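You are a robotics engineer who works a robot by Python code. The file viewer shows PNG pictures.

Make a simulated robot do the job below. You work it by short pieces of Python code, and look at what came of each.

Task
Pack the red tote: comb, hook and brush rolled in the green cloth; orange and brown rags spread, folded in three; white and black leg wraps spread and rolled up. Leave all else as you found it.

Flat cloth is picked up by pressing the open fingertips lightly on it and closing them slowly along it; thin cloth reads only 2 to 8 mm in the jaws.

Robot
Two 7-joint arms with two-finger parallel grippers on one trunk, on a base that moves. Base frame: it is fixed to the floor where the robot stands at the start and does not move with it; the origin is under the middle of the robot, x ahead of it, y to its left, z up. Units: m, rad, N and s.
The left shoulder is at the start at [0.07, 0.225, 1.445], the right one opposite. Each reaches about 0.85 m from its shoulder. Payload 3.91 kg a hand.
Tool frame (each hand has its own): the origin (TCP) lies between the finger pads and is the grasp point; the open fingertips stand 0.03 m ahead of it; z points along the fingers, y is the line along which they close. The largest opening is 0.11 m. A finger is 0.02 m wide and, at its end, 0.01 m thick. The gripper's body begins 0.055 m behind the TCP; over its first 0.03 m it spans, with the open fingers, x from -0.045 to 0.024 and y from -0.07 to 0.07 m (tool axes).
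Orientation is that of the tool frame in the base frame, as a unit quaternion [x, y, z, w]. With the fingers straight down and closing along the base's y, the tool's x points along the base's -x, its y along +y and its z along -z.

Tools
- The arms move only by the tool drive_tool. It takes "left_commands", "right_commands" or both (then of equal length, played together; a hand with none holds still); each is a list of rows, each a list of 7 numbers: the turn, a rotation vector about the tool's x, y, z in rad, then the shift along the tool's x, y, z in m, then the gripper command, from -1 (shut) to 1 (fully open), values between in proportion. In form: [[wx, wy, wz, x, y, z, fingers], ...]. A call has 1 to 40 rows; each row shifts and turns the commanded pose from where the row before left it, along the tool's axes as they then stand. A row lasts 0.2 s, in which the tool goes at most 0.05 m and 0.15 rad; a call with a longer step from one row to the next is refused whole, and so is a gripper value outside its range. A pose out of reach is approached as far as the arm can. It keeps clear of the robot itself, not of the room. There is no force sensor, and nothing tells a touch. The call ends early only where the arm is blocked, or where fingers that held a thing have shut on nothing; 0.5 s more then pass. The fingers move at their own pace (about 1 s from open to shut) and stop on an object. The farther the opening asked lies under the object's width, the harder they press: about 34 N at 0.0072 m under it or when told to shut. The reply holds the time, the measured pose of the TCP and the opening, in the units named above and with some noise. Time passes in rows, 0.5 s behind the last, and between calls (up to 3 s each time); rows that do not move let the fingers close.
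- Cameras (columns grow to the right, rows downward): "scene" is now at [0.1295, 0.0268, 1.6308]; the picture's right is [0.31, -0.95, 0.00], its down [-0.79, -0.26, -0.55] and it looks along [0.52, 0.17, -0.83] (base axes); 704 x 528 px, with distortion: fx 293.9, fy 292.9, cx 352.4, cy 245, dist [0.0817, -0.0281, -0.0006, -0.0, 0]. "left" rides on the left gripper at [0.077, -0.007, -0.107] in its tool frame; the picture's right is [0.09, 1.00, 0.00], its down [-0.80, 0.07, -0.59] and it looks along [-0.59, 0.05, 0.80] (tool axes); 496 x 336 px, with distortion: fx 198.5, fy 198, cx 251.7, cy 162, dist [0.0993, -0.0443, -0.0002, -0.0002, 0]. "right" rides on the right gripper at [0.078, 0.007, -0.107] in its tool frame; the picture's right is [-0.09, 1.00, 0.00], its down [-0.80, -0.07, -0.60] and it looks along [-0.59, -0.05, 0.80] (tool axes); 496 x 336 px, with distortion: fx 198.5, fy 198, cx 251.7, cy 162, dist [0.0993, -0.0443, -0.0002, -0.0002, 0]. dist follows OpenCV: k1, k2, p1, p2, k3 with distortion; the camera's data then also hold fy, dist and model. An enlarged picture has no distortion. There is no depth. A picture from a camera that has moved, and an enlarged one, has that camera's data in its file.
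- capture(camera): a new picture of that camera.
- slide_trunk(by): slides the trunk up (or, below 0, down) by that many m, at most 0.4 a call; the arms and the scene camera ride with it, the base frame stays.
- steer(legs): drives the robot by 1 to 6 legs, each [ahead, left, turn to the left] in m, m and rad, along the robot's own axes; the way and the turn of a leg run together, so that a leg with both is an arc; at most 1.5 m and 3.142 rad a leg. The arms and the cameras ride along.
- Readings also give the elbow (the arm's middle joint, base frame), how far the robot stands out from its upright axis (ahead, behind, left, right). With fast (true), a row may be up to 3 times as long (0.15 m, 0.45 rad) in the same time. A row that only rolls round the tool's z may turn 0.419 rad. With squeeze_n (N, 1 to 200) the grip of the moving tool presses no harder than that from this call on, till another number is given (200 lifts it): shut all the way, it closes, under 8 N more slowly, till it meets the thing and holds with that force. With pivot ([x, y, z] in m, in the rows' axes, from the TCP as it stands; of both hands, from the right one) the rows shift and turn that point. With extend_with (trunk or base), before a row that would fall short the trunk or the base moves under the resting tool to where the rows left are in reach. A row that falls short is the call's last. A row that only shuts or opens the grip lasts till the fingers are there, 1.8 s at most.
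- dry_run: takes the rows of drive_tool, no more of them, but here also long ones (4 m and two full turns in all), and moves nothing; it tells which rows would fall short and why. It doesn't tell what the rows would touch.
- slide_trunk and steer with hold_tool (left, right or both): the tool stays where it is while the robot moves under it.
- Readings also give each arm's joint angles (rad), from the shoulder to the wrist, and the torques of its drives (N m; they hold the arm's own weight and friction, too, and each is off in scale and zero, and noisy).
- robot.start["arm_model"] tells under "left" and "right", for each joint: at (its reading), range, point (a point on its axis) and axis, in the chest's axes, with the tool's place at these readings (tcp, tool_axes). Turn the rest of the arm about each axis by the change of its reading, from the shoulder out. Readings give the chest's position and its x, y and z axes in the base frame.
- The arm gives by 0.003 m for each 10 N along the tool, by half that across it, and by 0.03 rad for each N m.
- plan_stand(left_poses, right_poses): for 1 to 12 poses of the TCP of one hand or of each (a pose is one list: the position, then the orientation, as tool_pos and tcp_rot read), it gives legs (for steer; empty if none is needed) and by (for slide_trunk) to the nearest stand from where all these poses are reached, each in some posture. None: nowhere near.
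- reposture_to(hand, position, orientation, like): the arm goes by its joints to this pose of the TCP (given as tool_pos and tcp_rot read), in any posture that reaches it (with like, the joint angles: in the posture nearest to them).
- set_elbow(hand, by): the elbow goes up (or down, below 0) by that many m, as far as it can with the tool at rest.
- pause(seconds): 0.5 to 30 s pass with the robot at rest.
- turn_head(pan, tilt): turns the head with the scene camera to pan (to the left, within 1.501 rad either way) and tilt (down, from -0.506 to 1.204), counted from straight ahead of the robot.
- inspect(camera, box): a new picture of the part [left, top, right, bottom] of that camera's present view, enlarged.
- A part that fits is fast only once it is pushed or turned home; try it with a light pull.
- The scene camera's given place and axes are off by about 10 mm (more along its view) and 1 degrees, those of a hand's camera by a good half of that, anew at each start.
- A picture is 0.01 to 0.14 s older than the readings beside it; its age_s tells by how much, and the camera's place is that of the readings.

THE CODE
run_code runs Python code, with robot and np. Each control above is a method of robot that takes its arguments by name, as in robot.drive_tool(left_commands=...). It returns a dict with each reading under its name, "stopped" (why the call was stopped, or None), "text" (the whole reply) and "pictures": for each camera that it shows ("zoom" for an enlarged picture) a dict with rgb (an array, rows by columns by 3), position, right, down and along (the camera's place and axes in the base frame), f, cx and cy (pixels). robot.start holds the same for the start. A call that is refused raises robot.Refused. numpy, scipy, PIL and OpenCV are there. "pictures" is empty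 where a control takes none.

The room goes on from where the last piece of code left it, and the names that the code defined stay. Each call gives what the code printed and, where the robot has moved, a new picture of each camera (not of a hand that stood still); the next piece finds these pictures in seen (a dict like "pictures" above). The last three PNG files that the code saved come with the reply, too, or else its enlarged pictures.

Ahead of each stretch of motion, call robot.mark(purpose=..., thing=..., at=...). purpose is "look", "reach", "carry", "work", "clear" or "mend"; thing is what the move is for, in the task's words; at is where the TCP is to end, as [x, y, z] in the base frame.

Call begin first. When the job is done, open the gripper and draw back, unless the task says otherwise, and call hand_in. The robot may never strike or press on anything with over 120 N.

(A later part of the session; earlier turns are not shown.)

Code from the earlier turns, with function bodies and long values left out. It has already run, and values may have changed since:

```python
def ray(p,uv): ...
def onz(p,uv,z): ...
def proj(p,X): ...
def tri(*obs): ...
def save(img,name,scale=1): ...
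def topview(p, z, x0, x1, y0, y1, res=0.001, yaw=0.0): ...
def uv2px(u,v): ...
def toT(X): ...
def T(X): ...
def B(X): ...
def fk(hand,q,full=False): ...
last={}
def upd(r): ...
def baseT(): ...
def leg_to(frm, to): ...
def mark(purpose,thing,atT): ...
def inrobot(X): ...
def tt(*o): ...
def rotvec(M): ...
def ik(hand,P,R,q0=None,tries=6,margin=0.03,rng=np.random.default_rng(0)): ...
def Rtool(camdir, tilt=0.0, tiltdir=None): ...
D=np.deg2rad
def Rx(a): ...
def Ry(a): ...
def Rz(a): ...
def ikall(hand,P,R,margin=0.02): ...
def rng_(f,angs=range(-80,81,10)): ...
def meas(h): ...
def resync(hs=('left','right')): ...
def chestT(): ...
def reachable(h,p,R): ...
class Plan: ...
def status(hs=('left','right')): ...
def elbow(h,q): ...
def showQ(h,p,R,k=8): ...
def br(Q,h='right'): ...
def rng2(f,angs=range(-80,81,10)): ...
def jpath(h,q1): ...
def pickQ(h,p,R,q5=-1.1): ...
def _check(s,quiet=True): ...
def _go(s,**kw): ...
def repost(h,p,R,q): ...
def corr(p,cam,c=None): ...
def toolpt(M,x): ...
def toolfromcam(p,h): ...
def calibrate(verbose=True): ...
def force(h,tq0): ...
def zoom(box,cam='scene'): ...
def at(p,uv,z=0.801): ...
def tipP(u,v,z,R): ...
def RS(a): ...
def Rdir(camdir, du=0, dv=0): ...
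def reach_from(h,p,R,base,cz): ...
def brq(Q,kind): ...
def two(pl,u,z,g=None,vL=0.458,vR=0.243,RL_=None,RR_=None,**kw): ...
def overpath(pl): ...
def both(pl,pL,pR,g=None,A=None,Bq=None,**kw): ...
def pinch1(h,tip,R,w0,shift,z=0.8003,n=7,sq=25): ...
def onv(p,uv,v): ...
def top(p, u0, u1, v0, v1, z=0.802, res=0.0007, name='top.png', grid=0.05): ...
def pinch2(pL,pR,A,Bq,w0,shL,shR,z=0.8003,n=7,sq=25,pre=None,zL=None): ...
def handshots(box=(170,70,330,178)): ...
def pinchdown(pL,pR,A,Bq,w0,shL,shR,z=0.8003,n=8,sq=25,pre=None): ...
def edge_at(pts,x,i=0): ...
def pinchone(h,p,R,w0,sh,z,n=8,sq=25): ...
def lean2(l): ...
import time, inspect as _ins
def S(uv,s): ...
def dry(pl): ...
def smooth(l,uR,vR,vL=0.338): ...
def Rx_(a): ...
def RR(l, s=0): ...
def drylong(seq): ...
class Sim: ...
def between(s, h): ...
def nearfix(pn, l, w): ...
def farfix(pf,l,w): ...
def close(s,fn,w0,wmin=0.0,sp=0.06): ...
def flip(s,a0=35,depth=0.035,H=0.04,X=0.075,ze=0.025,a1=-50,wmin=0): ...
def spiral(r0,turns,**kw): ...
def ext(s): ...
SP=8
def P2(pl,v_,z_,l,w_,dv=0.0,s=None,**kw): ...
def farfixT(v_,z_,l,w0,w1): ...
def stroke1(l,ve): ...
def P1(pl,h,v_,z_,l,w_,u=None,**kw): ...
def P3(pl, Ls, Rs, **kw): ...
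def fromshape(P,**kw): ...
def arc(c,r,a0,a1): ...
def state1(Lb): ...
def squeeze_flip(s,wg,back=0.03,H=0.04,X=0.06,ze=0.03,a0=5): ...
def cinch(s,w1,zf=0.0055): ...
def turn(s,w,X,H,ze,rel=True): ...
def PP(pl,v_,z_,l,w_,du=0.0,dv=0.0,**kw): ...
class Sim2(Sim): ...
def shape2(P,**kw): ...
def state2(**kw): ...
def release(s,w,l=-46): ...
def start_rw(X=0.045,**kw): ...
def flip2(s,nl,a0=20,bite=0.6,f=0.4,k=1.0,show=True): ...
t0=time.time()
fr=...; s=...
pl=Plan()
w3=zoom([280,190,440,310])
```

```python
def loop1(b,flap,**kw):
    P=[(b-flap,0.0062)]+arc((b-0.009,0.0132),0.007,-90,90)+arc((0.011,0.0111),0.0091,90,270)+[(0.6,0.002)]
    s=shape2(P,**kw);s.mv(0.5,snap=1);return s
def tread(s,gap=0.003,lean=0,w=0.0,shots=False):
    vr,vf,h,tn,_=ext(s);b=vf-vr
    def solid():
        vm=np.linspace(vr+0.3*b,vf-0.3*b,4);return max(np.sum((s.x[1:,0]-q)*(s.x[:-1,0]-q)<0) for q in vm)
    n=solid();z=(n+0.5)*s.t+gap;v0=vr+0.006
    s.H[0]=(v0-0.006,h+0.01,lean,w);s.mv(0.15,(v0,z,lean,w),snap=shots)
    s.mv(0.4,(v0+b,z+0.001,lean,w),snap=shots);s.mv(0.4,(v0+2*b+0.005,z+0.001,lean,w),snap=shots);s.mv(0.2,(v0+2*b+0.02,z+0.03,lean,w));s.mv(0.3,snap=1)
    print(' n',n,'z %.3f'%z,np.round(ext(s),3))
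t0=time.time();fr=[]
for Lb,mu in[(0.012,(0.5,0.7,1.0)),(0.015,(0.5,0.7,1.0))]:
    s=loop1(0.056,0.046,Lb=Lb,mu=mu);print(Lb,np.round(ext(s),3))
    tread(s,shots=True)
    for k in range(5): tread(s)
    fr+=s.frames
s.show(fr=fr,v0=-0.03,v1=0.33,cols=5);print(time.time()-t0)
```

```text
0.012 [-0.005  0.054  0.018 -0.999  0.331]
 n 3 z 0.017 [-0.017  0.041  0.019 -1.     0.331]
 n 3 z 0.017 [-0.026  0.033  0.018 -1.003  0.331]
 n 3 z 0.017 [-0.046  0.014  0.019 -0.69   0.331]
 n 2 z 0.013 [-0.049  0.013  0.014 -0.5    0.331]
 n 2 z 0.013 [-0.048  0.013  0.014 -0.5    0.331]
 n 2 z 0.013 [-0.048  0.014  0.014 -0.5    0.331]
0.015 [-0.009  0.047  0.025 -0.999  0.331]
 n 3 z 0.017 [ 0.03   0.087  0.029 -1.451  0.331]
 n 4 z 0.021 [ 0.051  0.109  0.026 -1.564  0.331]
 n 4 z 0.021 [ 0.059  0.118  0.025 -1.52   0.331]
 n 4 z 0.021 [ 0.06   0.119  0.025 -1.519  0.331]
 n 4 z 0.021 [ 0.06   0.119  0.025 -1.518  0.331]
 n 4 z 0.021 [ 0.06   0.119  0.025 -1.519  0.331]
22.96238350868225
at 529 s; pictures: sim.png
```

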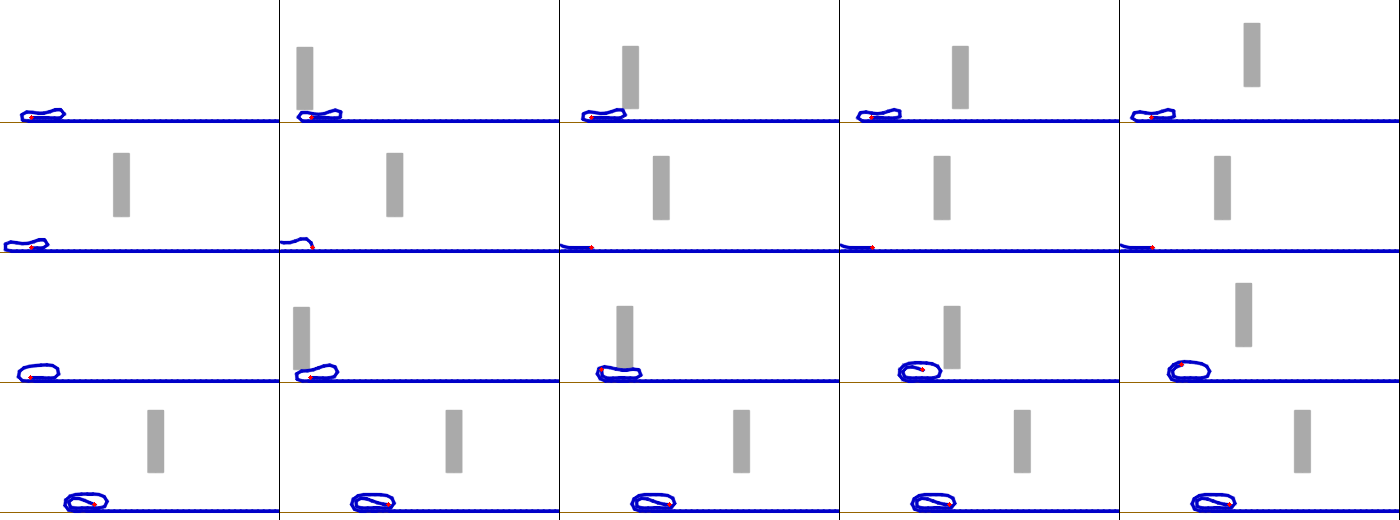

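```python
fa=corr(seen['left'],'left');fb=corr(seen['right'],'right')
tL=at(fa,(483,57),0.805);tR=at(fb,(25,106),0.805);print(tL,tR)
mark('mend','white leg wrap',(0.89,float(tL[1]+tR[1])/2-0.015,0.875))
pl=Plan();P2(pl,-0.10,0.818,-14,0.0,dv=0.002,v=0.018);P2(pl,-0.098,0.822,-14,0.05,dv=0.002,n=3).hold(1);P2(pl,-0.085,0.868,-12,0.05,v=0.025)
A,Bq=lean2(-3.3)
both(pl,(tL[0]+0.02,tL[1]-0.012,0.848),(tR[0]-0.02,tR[1]-0.016,0.848),0.042,A,Bq,v=0.03,via={'left':[tipP(0.80,0.0,0.88,A)],'right':[tipP(0.99,0.0,0.88,Bq)]})
pl.go(squeeze_n=25)
a,b=handshots((150,40,350,175))
w3=zoom([280,190,440,310]);save(w3['rgb'],'w3.png',1.3)
```

```text
[0.7636 0.0185 0.805 ] [1.0069 0.0378 0.805 ]
left at [0.7825 0.0085 0.8777] err mm [-1.1  0.3 -0.3] rot err [ 0.003 -0.001  0.002] w 0.0421 q [ 1.83  0.4  -2.18  1.64 -1.07  0.27  1.21]
right at [0.9848 0.023  0.8782] err mm [-2.2 -0.5  0.2] rot err [ 0.001  0.001 -0.   ] w 0.0411 q [ 1.8   0.28 -2.16  1.52 -1.07  0.31  1.24]
at 533 s; pictures: scene, right, left, hands.png, w3.png
```

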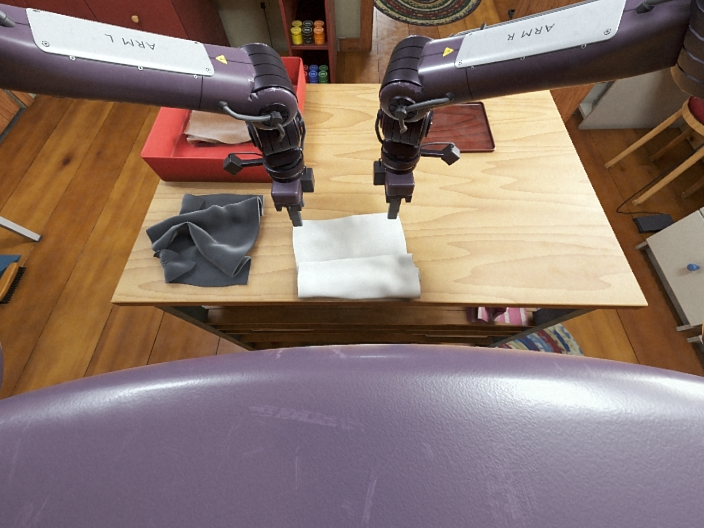

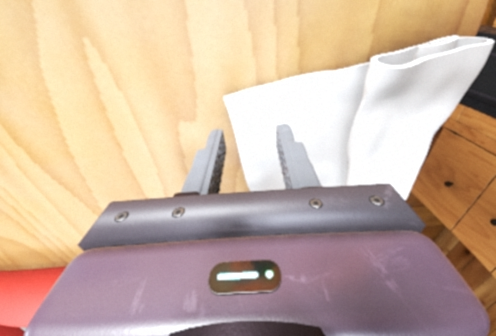

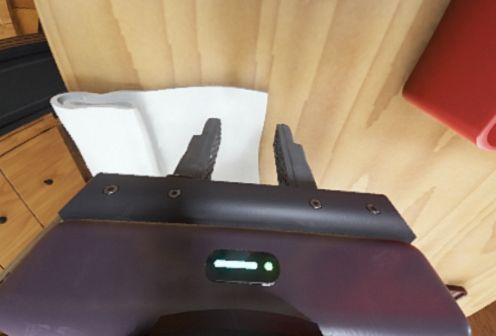

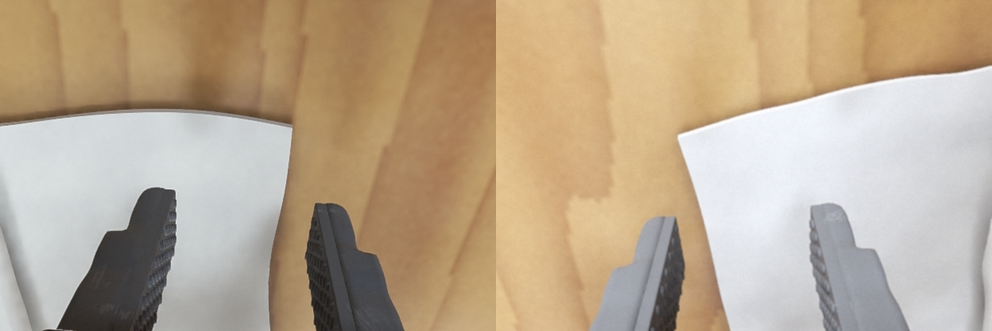

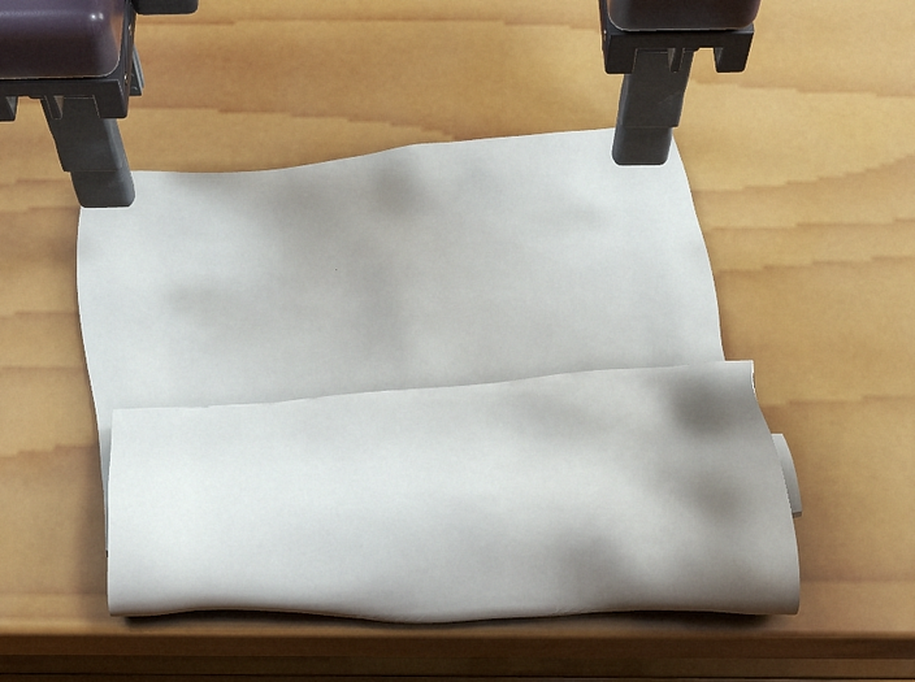

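```python
eL=[at(a,uv,0.8045) for uv in[(293,127),(286,190),(273,250)]];eR=[at(b,(x-496,y),0.8045) for x,y in[(679,137),(697,200),(712,260)]];print(eL,eR)
uL=eL[0][0]+0.02;uR=eR[0][0]-0.02
vL=np.interp(uL,[e[0] for e in eL],[e[1] for e in eL]);vR=np.interp(uR,[e[0] for e in eR[::-1]],[e[1] for e in eR[::-1]]);print(uL,vL,uR,vR)
mark('mend','white leg wrap',((uL+uR)/2,0.02,0.832))
pinchdown((uL,vL+0.001-0.016),(uR,vR+0.001-0.016),A,Bq,0.042,(0,0.009),(0,0.009),z=0.8007,n=7)
assert min(last['left_width'],last['right_width'])>0.002
a,b=handshots((150,70,350,205))
A,Bq=lean2(55);hw=(uR-uL)/2+0.002
pl=Plan()
both(pl,(0.917-hw,0.33,1.275),(0.917+hw,0.33,1.275),0.0,A,Bq,v=0.04,ease=True,via={'left':[tipP(0.917-hw,0.16,0.95,A)],'right':[tipP(0.917+hw,0.16,0.95,Bq)]})
mark('mend','white leg wrap',(0.917,0.305,1.292))
pl.go(squeeze_n=25)
w3=zoom([240,0,480,180]);save(w3['rgb'],'w3.png',1.3)
```

```text
[array([0.7638, 0.021 , 0.8045]), array([0.7886, 0.0218, 0.8045]), array([0.8167, 0.0199, 0.8045])] [array([1.0061, 0.0412, 0.8045]), array([0.9804, 0.0383, 0.8045]), array([0.9518, 0.0359, 0.8045])]
0.7837627384673502 0.021621020487214173 0.9861039562313605 0.038931495389400717
left at [0.7832 0.0171 0.8328] err mm [-0.5 -0.3  2.1] rot err [-0.004 -0.006  0.004] w 0.0047 q [ 1.73  0.35 -2.23  1.52 -0.99  0.25  1.18]
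right at [0.984  0.0339 0.8328] err mm [-2.1 -0.8  2.1] rot err [0.002 0.003 0.002] w 0.0049 q [ 1.71  0.22 -2.22  1.4  -1.    0.3   1.2 ]
left at [0.8134 0.3054 1.2923] err mm [-0.4 -0.   0.1] rot err [ 0.003 -0.     0.001] w 0.0044 q [ 2.21  0.06 -2.15  0.79 -0.92  0.16  0.88]
right at [1.0185 0.304  1.2935] err mm [-1.6 -1.4  1.3] rot err [0.006 0.002 0.004] w 0.0047 q [ 2.23  0.15 -2.14  0.87 -0.9   0.14  0.86]
at 541 s; pictures: scene, right, left, hands.png, w3.png
```

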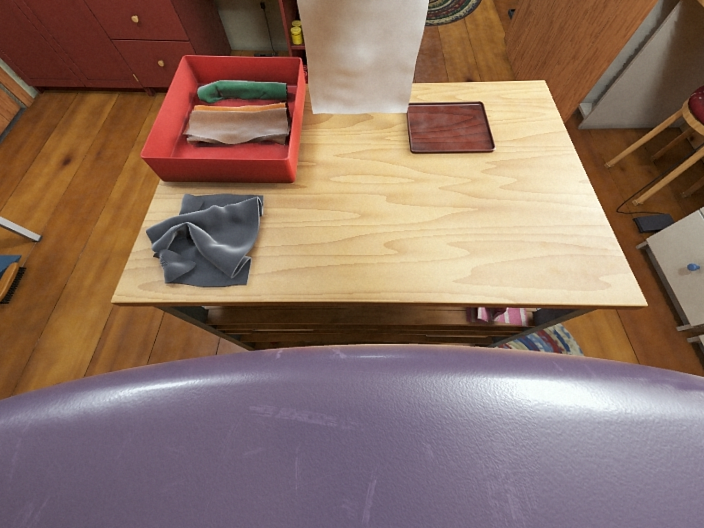

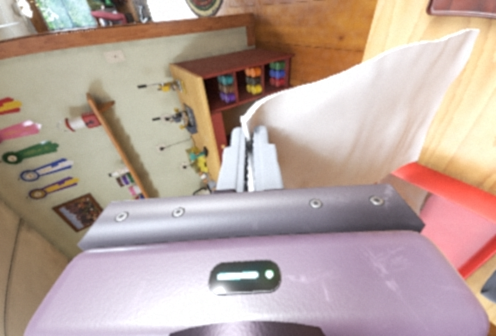

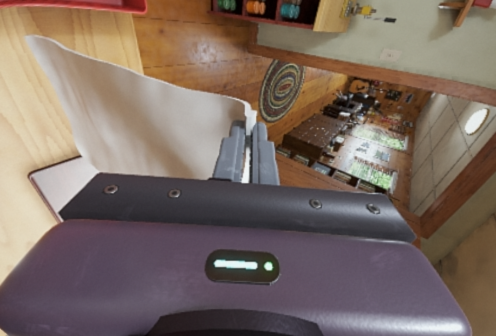

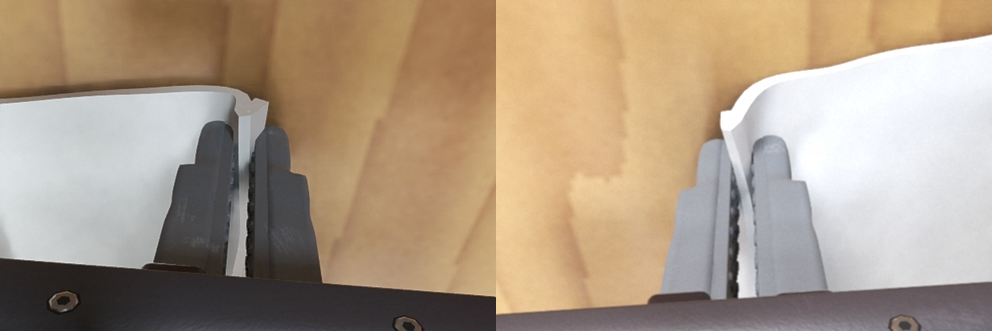

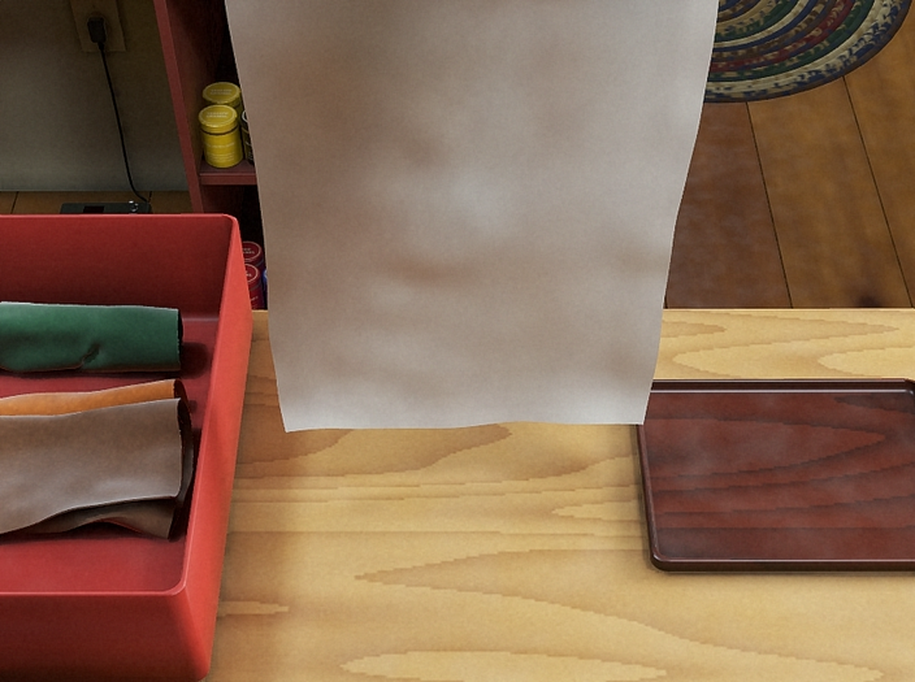

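```python
a=corr(seen['left'],'left');b=corr(seen['right'],'right')
print(tt((a,(27,37)),(w3,S((286,431),1.3))),tt((b,(478,29)),(w3,S((644,424),1.3))))
uL,uR=0.910-hw,0.910+hw
A1,B1=lean2(58);A2,B2=RR(36,4)
pl=Plan()
both(pl,(uL,0.372,1.245),(uR,0.372,1.245),0.0,A1,B1,v=0.02)
both(pl,(uL,0.285,1.187),(uR,0.285,1.187),0.0,A1,B1,v=0.022)
both(pl,(uL,-0.066,0.85),(uR,-0.066,0.85),0.0,A2,B2,v=0.033)
both(pl,(uL,-0.104,0.821),(uR,-0.104,0.821),0.0,A2,B2,v=0.018)
mark('work','white leg wrap',(0.91,-0.122,0.845))
pl.go(squeeze_n=25)
mark('clear','white leg wrap',(0.91,-0.125,0.89))
cL,cR=0.840,0.980
pl=Plan()
both(pl,(uL,-0.106,0.821),(uR,-0.106,0.821),0.044,n=3).hold(1)
both(pl,(uL,-0.128,0.846),(uR,-0.128,0.846),0.046,v=0.018)
P2(pl,-0.118,0.86,8,0.036,v=0.02)
pl.go(squeeze_n=25)
w3=zoom([260,110,470,290]);save(w3['rgb'],'w3.png',1.3)
a,b=handshots((150,10,350,145))
```

```text
(array([0.8062, 0.3221, 0.8435]), [0.0027, 0.0027]) (array([1.0487, 0.3218, 0.8464]), [0.0047, 0.0047])
left at [ 0.8051 -0.121   0.8452] err mm [ 0.4  0.6 -0. ] rot err [ 0.003 -0.001 -0.001] w 0.0047 q [ 1.66  0.35 -2.3   2.3  -1.07 -0.99  1.84]
right at [ 1.0129 -0.1216  0.8456] err mm [-2.4 -0.   0.4] rot err [ 0.001 -0.003 -0.005] w 0.0047 q [ 1.62  0.47 -2.28  2.32 -1.04 -1.03  1.72]
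left at [ 0.8355 -0.1227  0.8894] err mm [-0.4 -0.6 -0. ] rot err [-0.002  0.     0.002] w 0.0356 q [ 1.76  0.55 -2.03  2.22 -1.05 -0.21  1.59]
right at [ 0.9824 -0.1233  0.8898] err mm [-1.8 -1.2  0.4] rot err [ 0.004 -0.001  0.005] w 0.0359 q [ 1.71  0.64 -1.98  2.24 -1.1  -0.24  1.53]
at 556 s; pictures: scene, right, left, w3.png, hands.png
```

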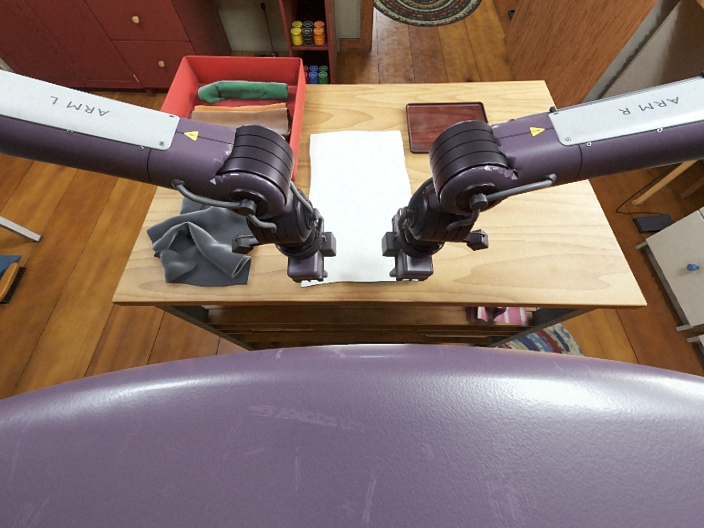

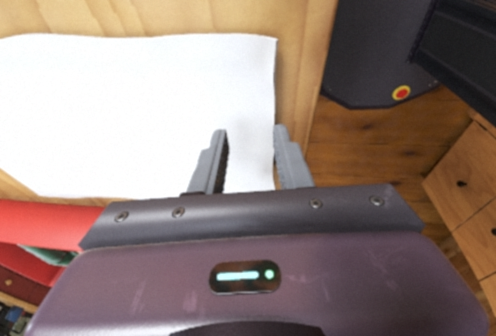

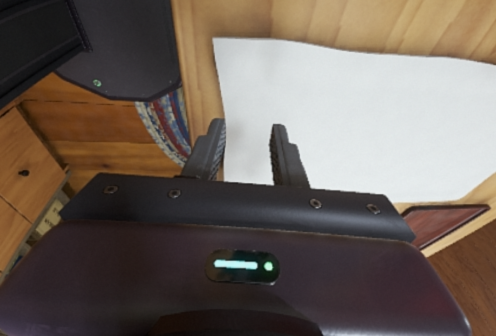

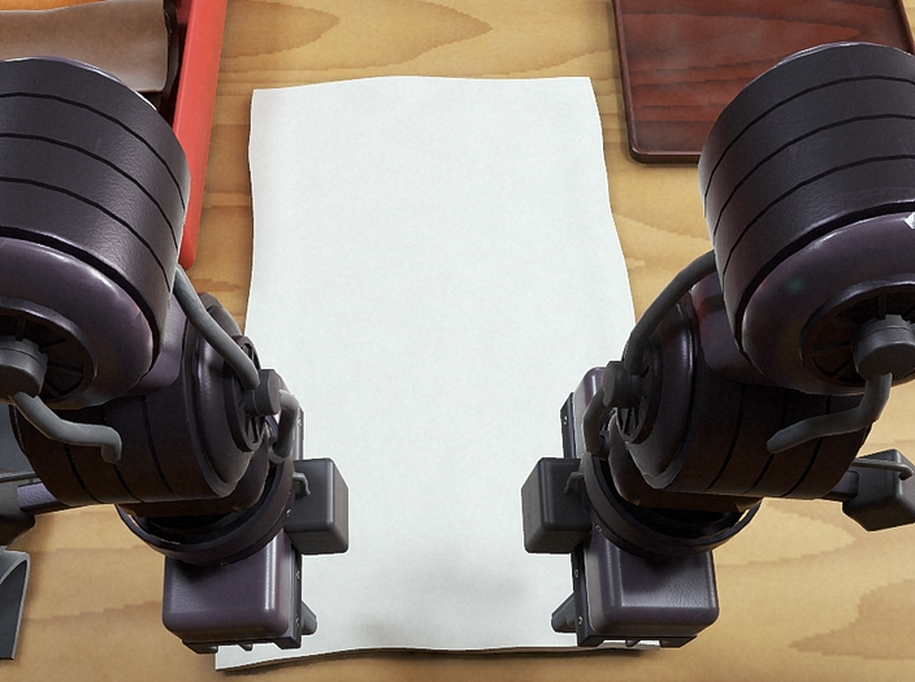

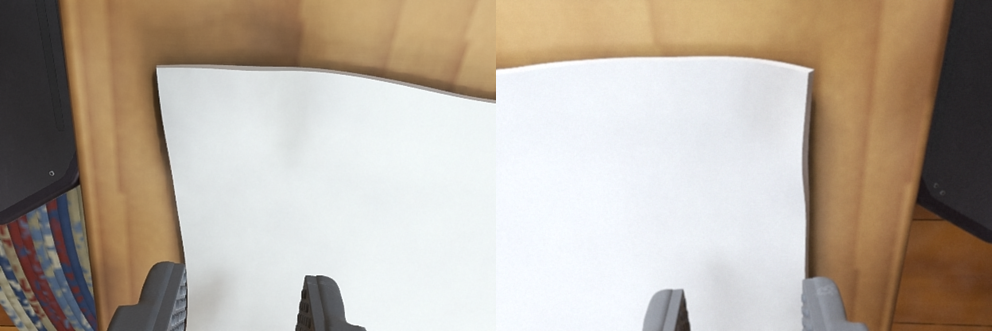

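```python
eL=[at(a,uv,0.805) for uv in[(157,68),(170,160),(181,230),(186,270)]];eR=[at(b,(x-496,y),0.805) for x,y in[(808,73),(802,160),(805,230),(804,275)]];print(eL,eR)
print('tail',at(w3,S((253,90),1.3),0.805),at(w3,S((588,77),1.3),0.805))
vL=np.interp(cL,[e[0] for e in eL],[e[1] for e in eL]);vR=np.interp(cR,[e[0] for e in eR[::-1]],[e[1] for e in eR[::-1]]);print(vL,vR)
A,Bq=RR(3.3,SP)
mark('work','white leg wrap',(0.91,-0.125,0.832))
pl=Plan();both(pl,(cL,vL+0.014,0.82),(cR,vR+0.014,0.82),0.038,A,Bq,v=0.02)
pinchdown((cL,vL+0.014),(cR,vR+0.014),A,Bq,0.038,(0,-0.007),(0,-0.007),z=0.8003,n=7,pre=pl)
a,b=handshots((130,20,370,182))
```

```text
[array([ 0.7906, -0.1434,  0.805 ]), array([ 0.8196, -0.14  ,  0.805 ]), array([ 0.8472, -0.1362,  0.805 ]), array([ 0.8659, -0.1342,  0.805 ])] [array([ 1.032 , -0.1367,  0.805 ]), array([ 1.0046, -0.1347,  0.805 ]), array([ 0.9771, -0.1358,  0.805 ]), array([ 0.9561, -0.1354,  0.805 ])]
tail [0.7876 0.2997 0.805 ] [1.0329 0.3084 0.805 ]
-0.13718735451103906 -0.13564515622882964
left at [ 0.8364 -0.1307  0.8335] err mm [0.6 1.2 2.2] rot err [0.001 0.001 0.003] w 0.0047 q [ 1.64  0.51 -2.11  2.1  -0.96 -0.23  1.5 ]
right at [ 0.9814 -0.1308  0.8354] err mm [-2.7 -0.4  4.1] rot err [0.001 0.    0.002] w 0.0044 q [ 1.6   0.6  -2.05  2.13 -1.01 -0.26  1.44]
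at 560 s; pictures: scene, right, left, hands.png
```

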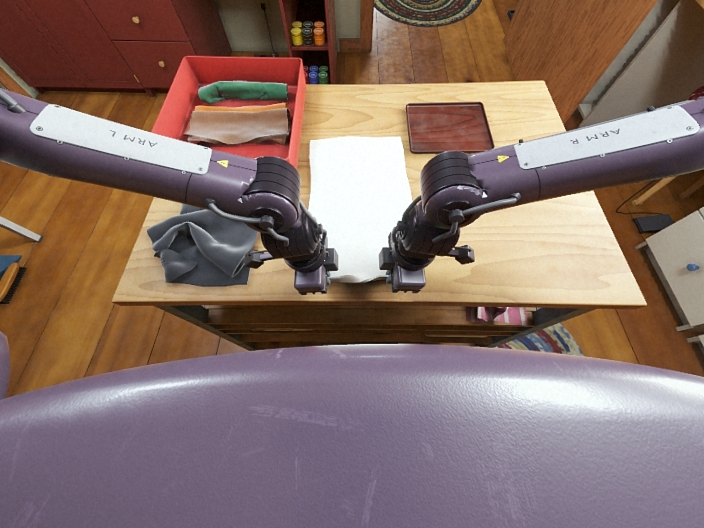

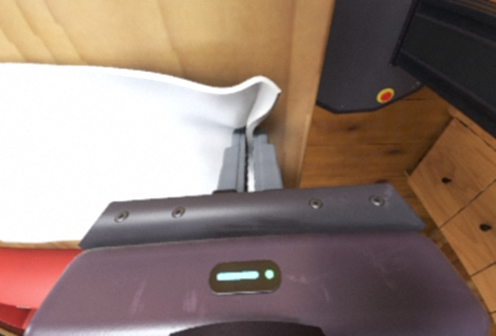

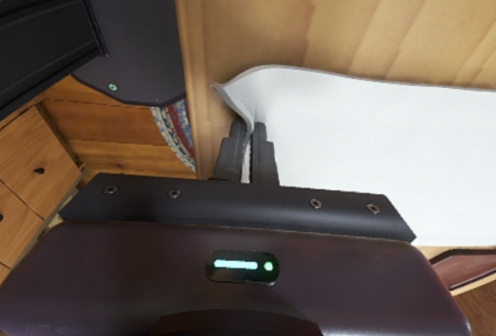

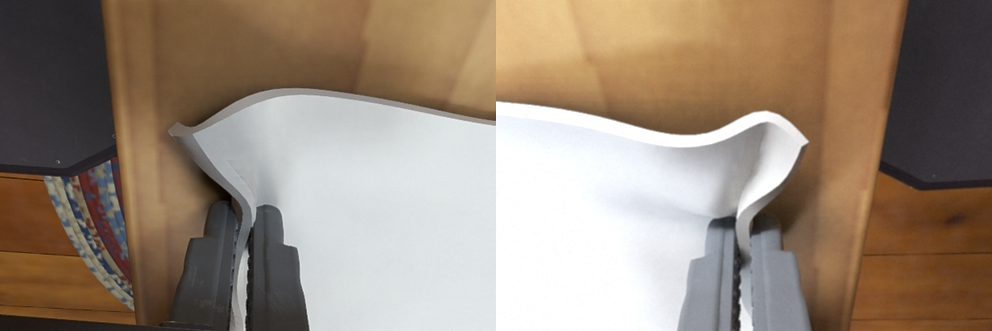

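```python
mark('work','white leg wrap',(0.91,-0.042,0.842))
pl=Plan();P2(pl,-0.122,0.826,-15,0.0,v=0.02);P2(pl,-0.092,0.833,-36,0.0,v=0.02);P2(pl,-0.063,0.819,-47,0.0,v=0.018)
pl.go(squeeze_n=25)
a0,b0=zoom([150,10,350,145],'left'),zoom([150,10,350,145],'right')
l=-47;ve=-0.063
pl=Plan();v2,z2=farfixT(ve,0.818,l,0.005,0.022);P2(pl,v2+0.002,z2,l,0.022,n=2).hold(2)
P2(pl,ve+0.024,0.828,-42,0.024,v=0.014);P2(pl,ve+0.04,0.848,-32,0.03,v=0.018);P2(pl,-0.055,0.866,-8,0.036,v=0.03);P2(pl,-0.088,0.856,15,0.036,v=0.03)
pl.go(squeeze_n=25)
a,b=zoom([150,10,350,145],'left'),zoom([150,10,350,145],'right')
def quad(a0,b0,a,b): save(np.concatenate([np.concatenate([a0['rgb'],b0['rgb']],1),np.concatenate([a['rgb'],b['rgb']],1)],0),'hands.png')
quad(a0,b0,a,b)
w3=zoom([280,190,440,310]);save(w3['rgb'],'w3.png',1.3)
```

```text
left at [ 0.8357 -0.041   0.8393] err mm [-0.1  0.3  0. ] rot err [ 0.006  0.003 -0.001] w 0.0044 q [ 1.57 -0.09 -2.52  0.92 -1.2   1.32  0.89]
right at [ 0.9813 -0.0412  0.8397] err mm [-2.8  0.1  0.4] rot err [ 0.006  0.003 -0.001] w 0.0031 q [ 1.58 -0.04 -2.51  0.94 -1.21  1.3   0.87]
left at [ 0.836  -0.0957  0.8853] err mm [0.2 0.  0.6] rot err [ 0.002 -0.002  0.002] w 0.0348 q [ 1.78  0.53 -2.08  2.2  -1.   -0.33  1.56]
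right at [ 0.9822 -0.0965  0.8855] err mm [-2.  -0.8  0.8] rot err [ 0.003 -0.    -0.002] w 0.0359 q [ 1.8   0.58 -2.11  2.22 -0.98 -0.34  1.53]
at 566 s; pictures: scene, right, left, hands.png, w3.png
```

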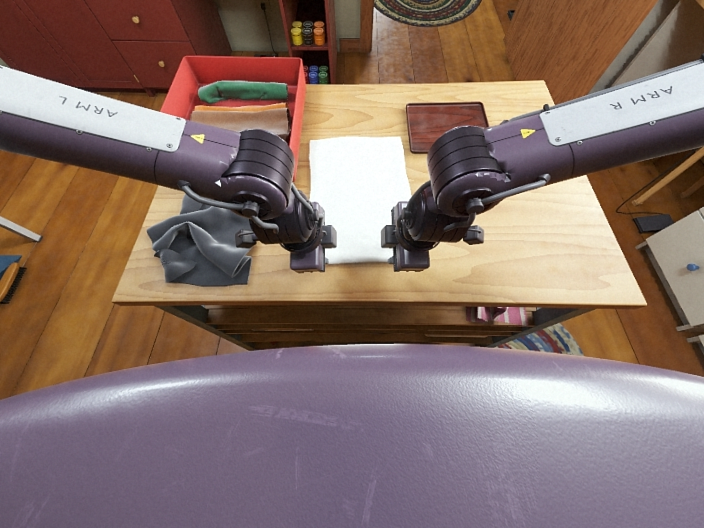

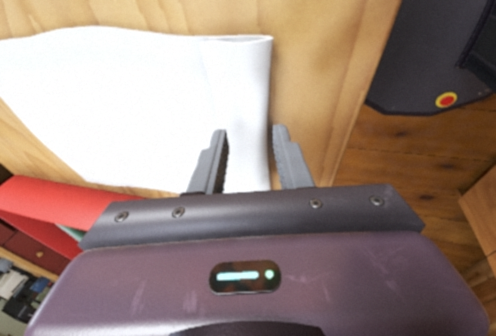

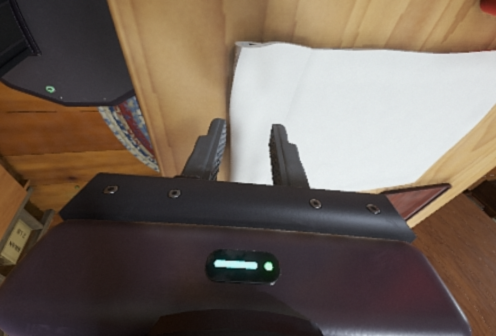

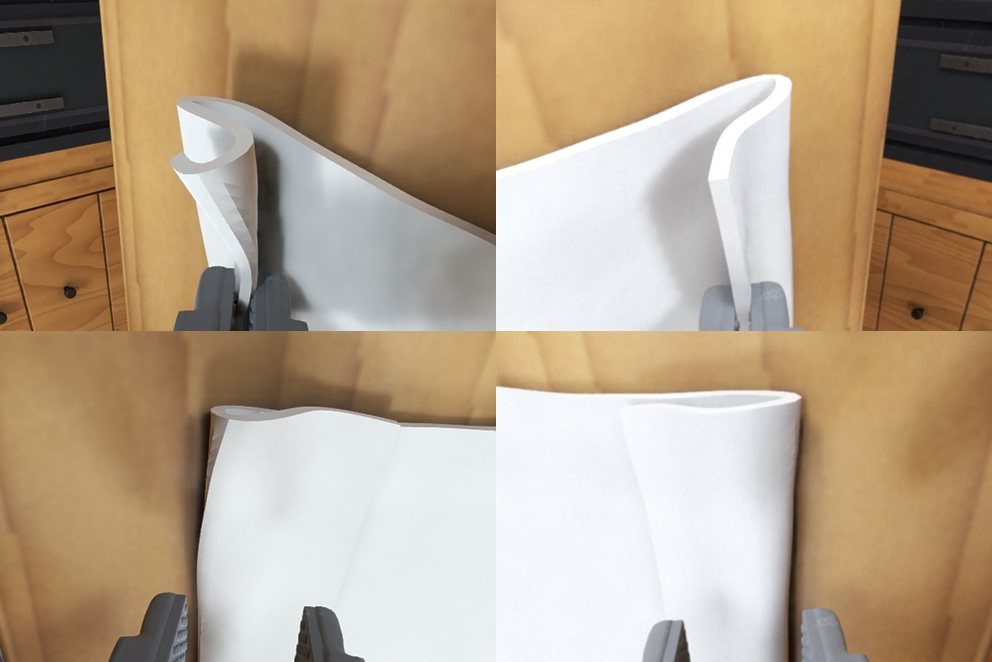

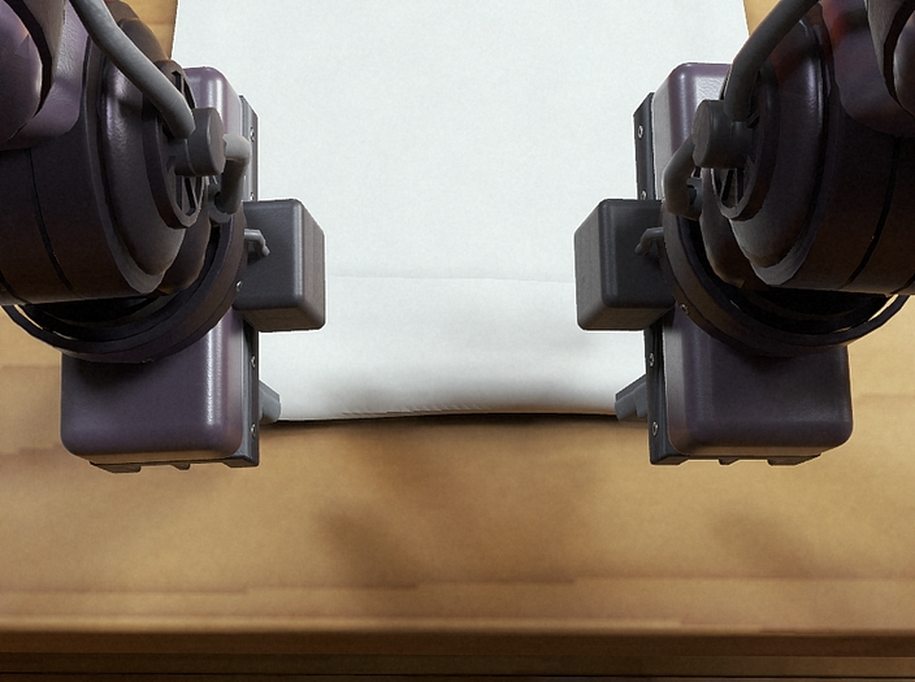

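```python
def mL(pts,z): return np.round([at(a,(x,y-331),z)[:2] for x,y in pts],4).tolist()
def mR(pts,z): return np.round([at(b,(x-496,y-331),z)[:2] for x,y in pts],4).tolist()
print('fold L',mL([(211,411),(205,500),(197,570),(198,650)],0.809));print('edge L',mL([(402,425),(372,520),(338,600)],0.809))
print('fold R',mR([(801,398),(796,480),(790,570),(789,640)],0.809));print('edge R',mR([(622,405),(640,500),(660,590)],0.809))
print([at(w3,S(uv,1.3),0.809) for uv in[(285,421),(450,412),(610,415),(340,277),(560,281)]])
```

```text
fold L [[0.7915, -0.0906], [0.8194, -0.0916], [0.8467, -0.0939], [0.8865, -0.0927]]
edge L [[0.7939, -0.0236], [0.828, -0.0252], [0.8645, -0.0311]]
fold R [[1.0358, -0.0994], [1.0116, -0.0974], [0.9779, -0.0945], [0.9442, -0.0932]]
edge R [[1.0351, -0.0399], [1.0036, -0.0383], [0.965, -0.0378]]
[array([ 0.8492, -0.096 ,  0.809 ]), array([ 0.9117, -0.0931,  0.809 ]), array([ 0.9723, -0.0952,  0.809 ]), array([ 0.8694, -0.0339,  0.809 ]), array([ 0.9563, -0.037 ,  0.809 ])]
at 566 s; pictures: none, as the robot has not moved
```

```python
mark('work','white leg wrap',(0.91,-0.098,0.835))
pl=Plan();P2(pl,-0.085,0.826,16,0.034,dv=-0.0007,v=0.02);P2(pl,-0.0815,0.8085,16,0.034,dv=-0.0007,v=0.01).hold(1)
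P2(pl,-0.0915,0.8055,16,0.0,dv=-0.0007,n=6).hold(2)
pl.go(squeeze_n=14)
a,b=handshots((150,40,350,175))
w3=zoom([280,190,440,310]);save(w3['rgb'],'w3.png',1.3)
```

```text
left at [ 0.8366 -0.0983  0.8355] err mm [0.7 0.7 1.4] rot err [ 0.001 -0.     0.   ] w 0.0117 q [ 1.67  0.49 -2.16  2.13 -0.89 -0.46  1.48]
right at [ 0.9817 -0.1003  0.8366] err mm [-2.5  0.1  2.5] rot err [ 0.009  0.003 -0.001] w 0.0047 q [ 1.68  0.55 -2.18  2.16 -0.88 -0.48  1.44]
at 570 s; pictures: scene, right, left, hands.png, w3.png
```

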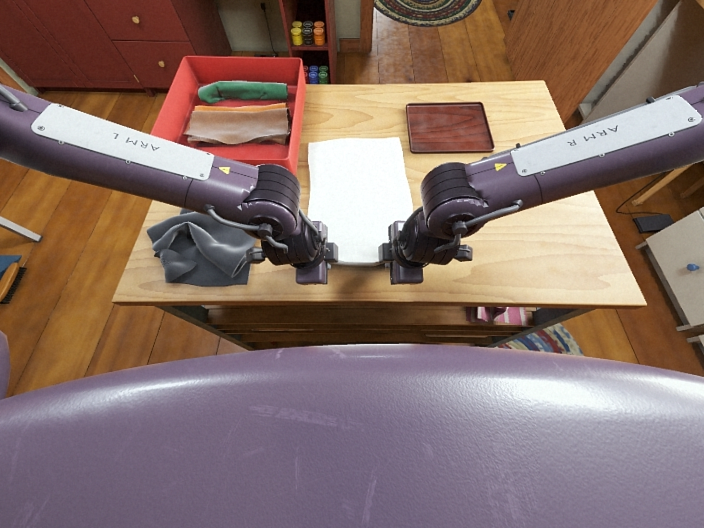

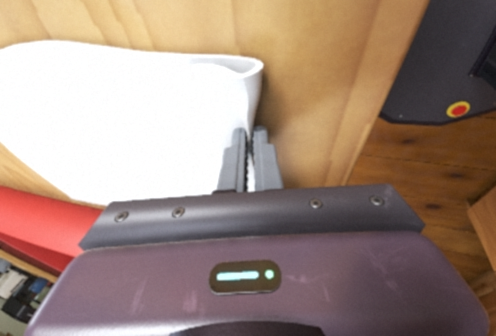

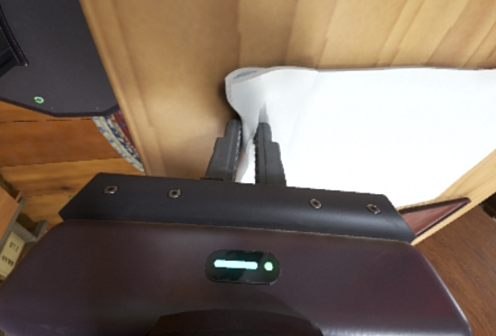

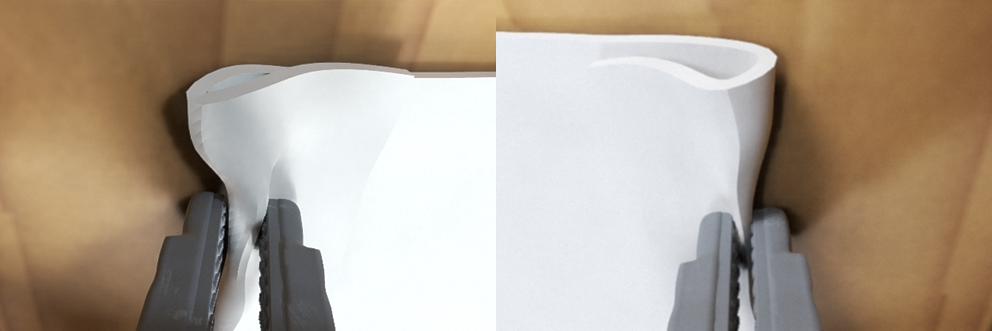

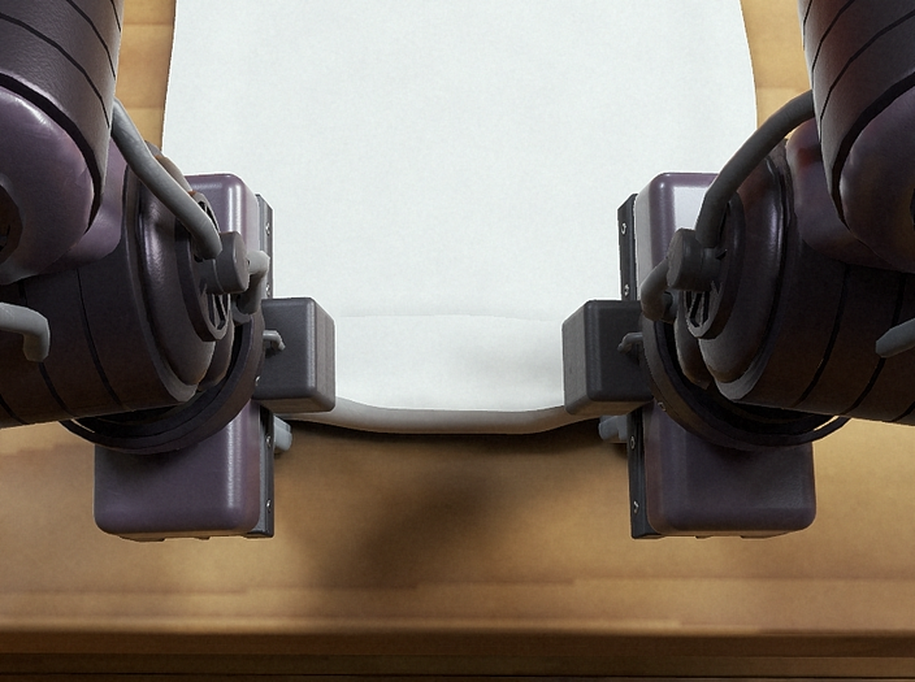

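```python
mark('work','white leg wrap',(0.91,-0.04,0.843))
pl=Plan()
P2(pl,-0.124,0.820,8,0.0,v=0.018)
P2(pl,-0.114,0.840,-8,0.0,v=0.018)
P2(pl,-0.094,0.848,-26,0.0,v=0.018)
P2(pl,-0.072,0.838,-41,0.0,v=0.018)
P2(pl,-0.062,0.822,-48,0.0,v=0.015)
pl.go(squeeze_n=14)
a,b=handshots((150,20,350,155))
w3=zoom([280,190,440,310]);save(w3['rgb'],'w3.png',1.3)
```

```text
left at [ 0.8361 -0.0395  0.8417] err mm [ 0.3  0.4 -0.2] rot err [ 0.    -0.001  0.005] w 0.0057 q [ 1.57 -0.12 -2.58  0.87 -1.21  1.4   0.86]
right at [ 0.9827 -0.0397  0.8426] err mm [-1.5  0.3  0.7] rot err [ 0.004  0.006 -0.002] w 0.0047 q [ 1.59 -0.06 -2.56  0.93 -1.18  1.36  0.87]
at 573 s; pictures: scene, right, left, hands.png, w3.png
```

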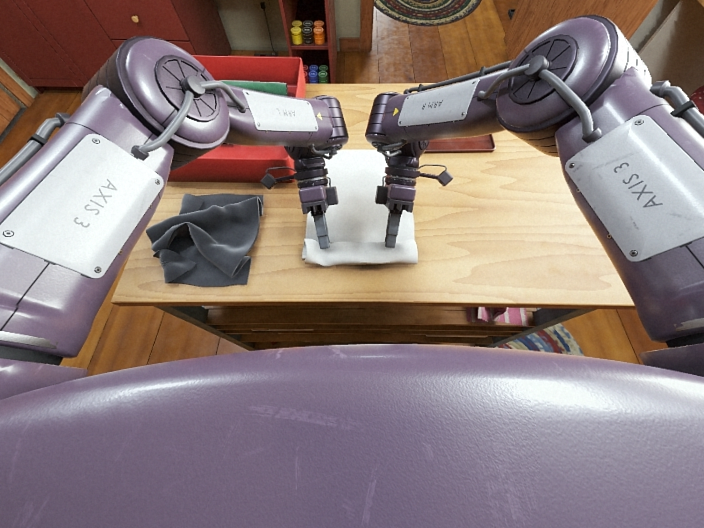

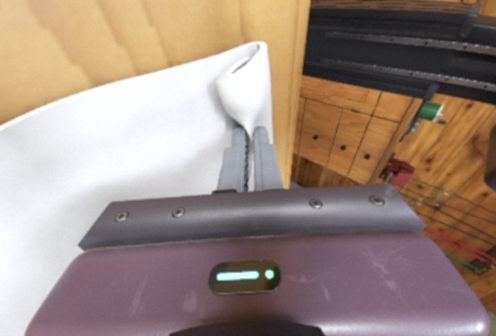

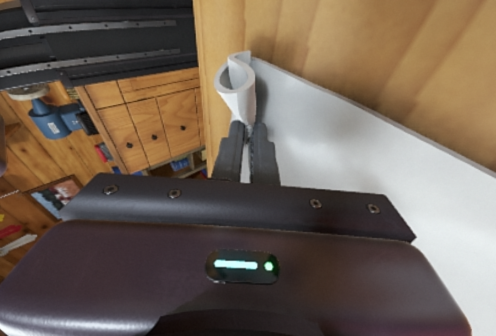

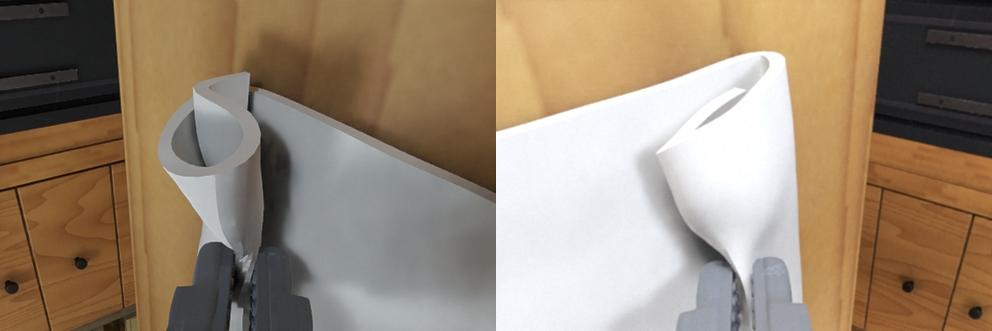

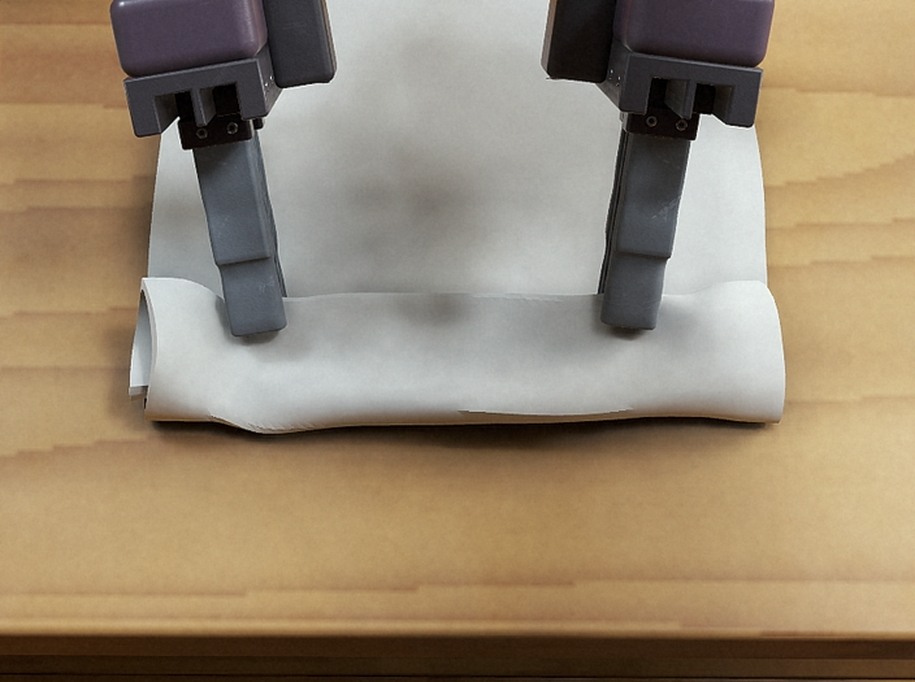

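```python
mark('work','white leg wrap',(0.91,-0.098,0.89))
pl=Plan();P2(pl,-0.053,0.8175,-46,0.0,dv=-0.003,n=1).hold(1)
v2,z2=farfixT(-0.053,0.8175,-46,0.005,0.018);P2(pl,v2+0.003,z2-0.001,-46,0.018,dv=-0.003,n=2).hold(2)
P2(pl,-0.03,0.824,-40,0.02,dv=-0.002,v=0.012);P2(pl,-0.012,0.846,-30,0.026,v=0.018);P2(pl,-0.05,0.872,-6,0.036,v=0.03);P2(pl,-0.088,0.862,18,0.04,v=0.03)
pl.go(squeeze_n=14)
a,b=handshots((150,10,350,145))
w3=zoom([280,190,440,310]);save(w3['rgb'],'w3.png',1.3)
```

```text
left at [ 0.8362 -0.0962  0.8905] err mm [0.3 0.9 0.2] rot err [0.001 0.001 0.001] w 0.0406 q [ 1.79  0.52 -2.08  2.23 -1.01 -0.39  1.59]
right at [ 0.9822 -0.0967  0.8914] err mm [-2.   0.5  1.1] rot err [-0.    -0.001  0.002] w 0.0398 q [ 1.82  0.58 -2.12  2.26 -0.98 -0.39  1.55]
at 577 s; pictures: scene, right, left, hands.png, w3.png
```

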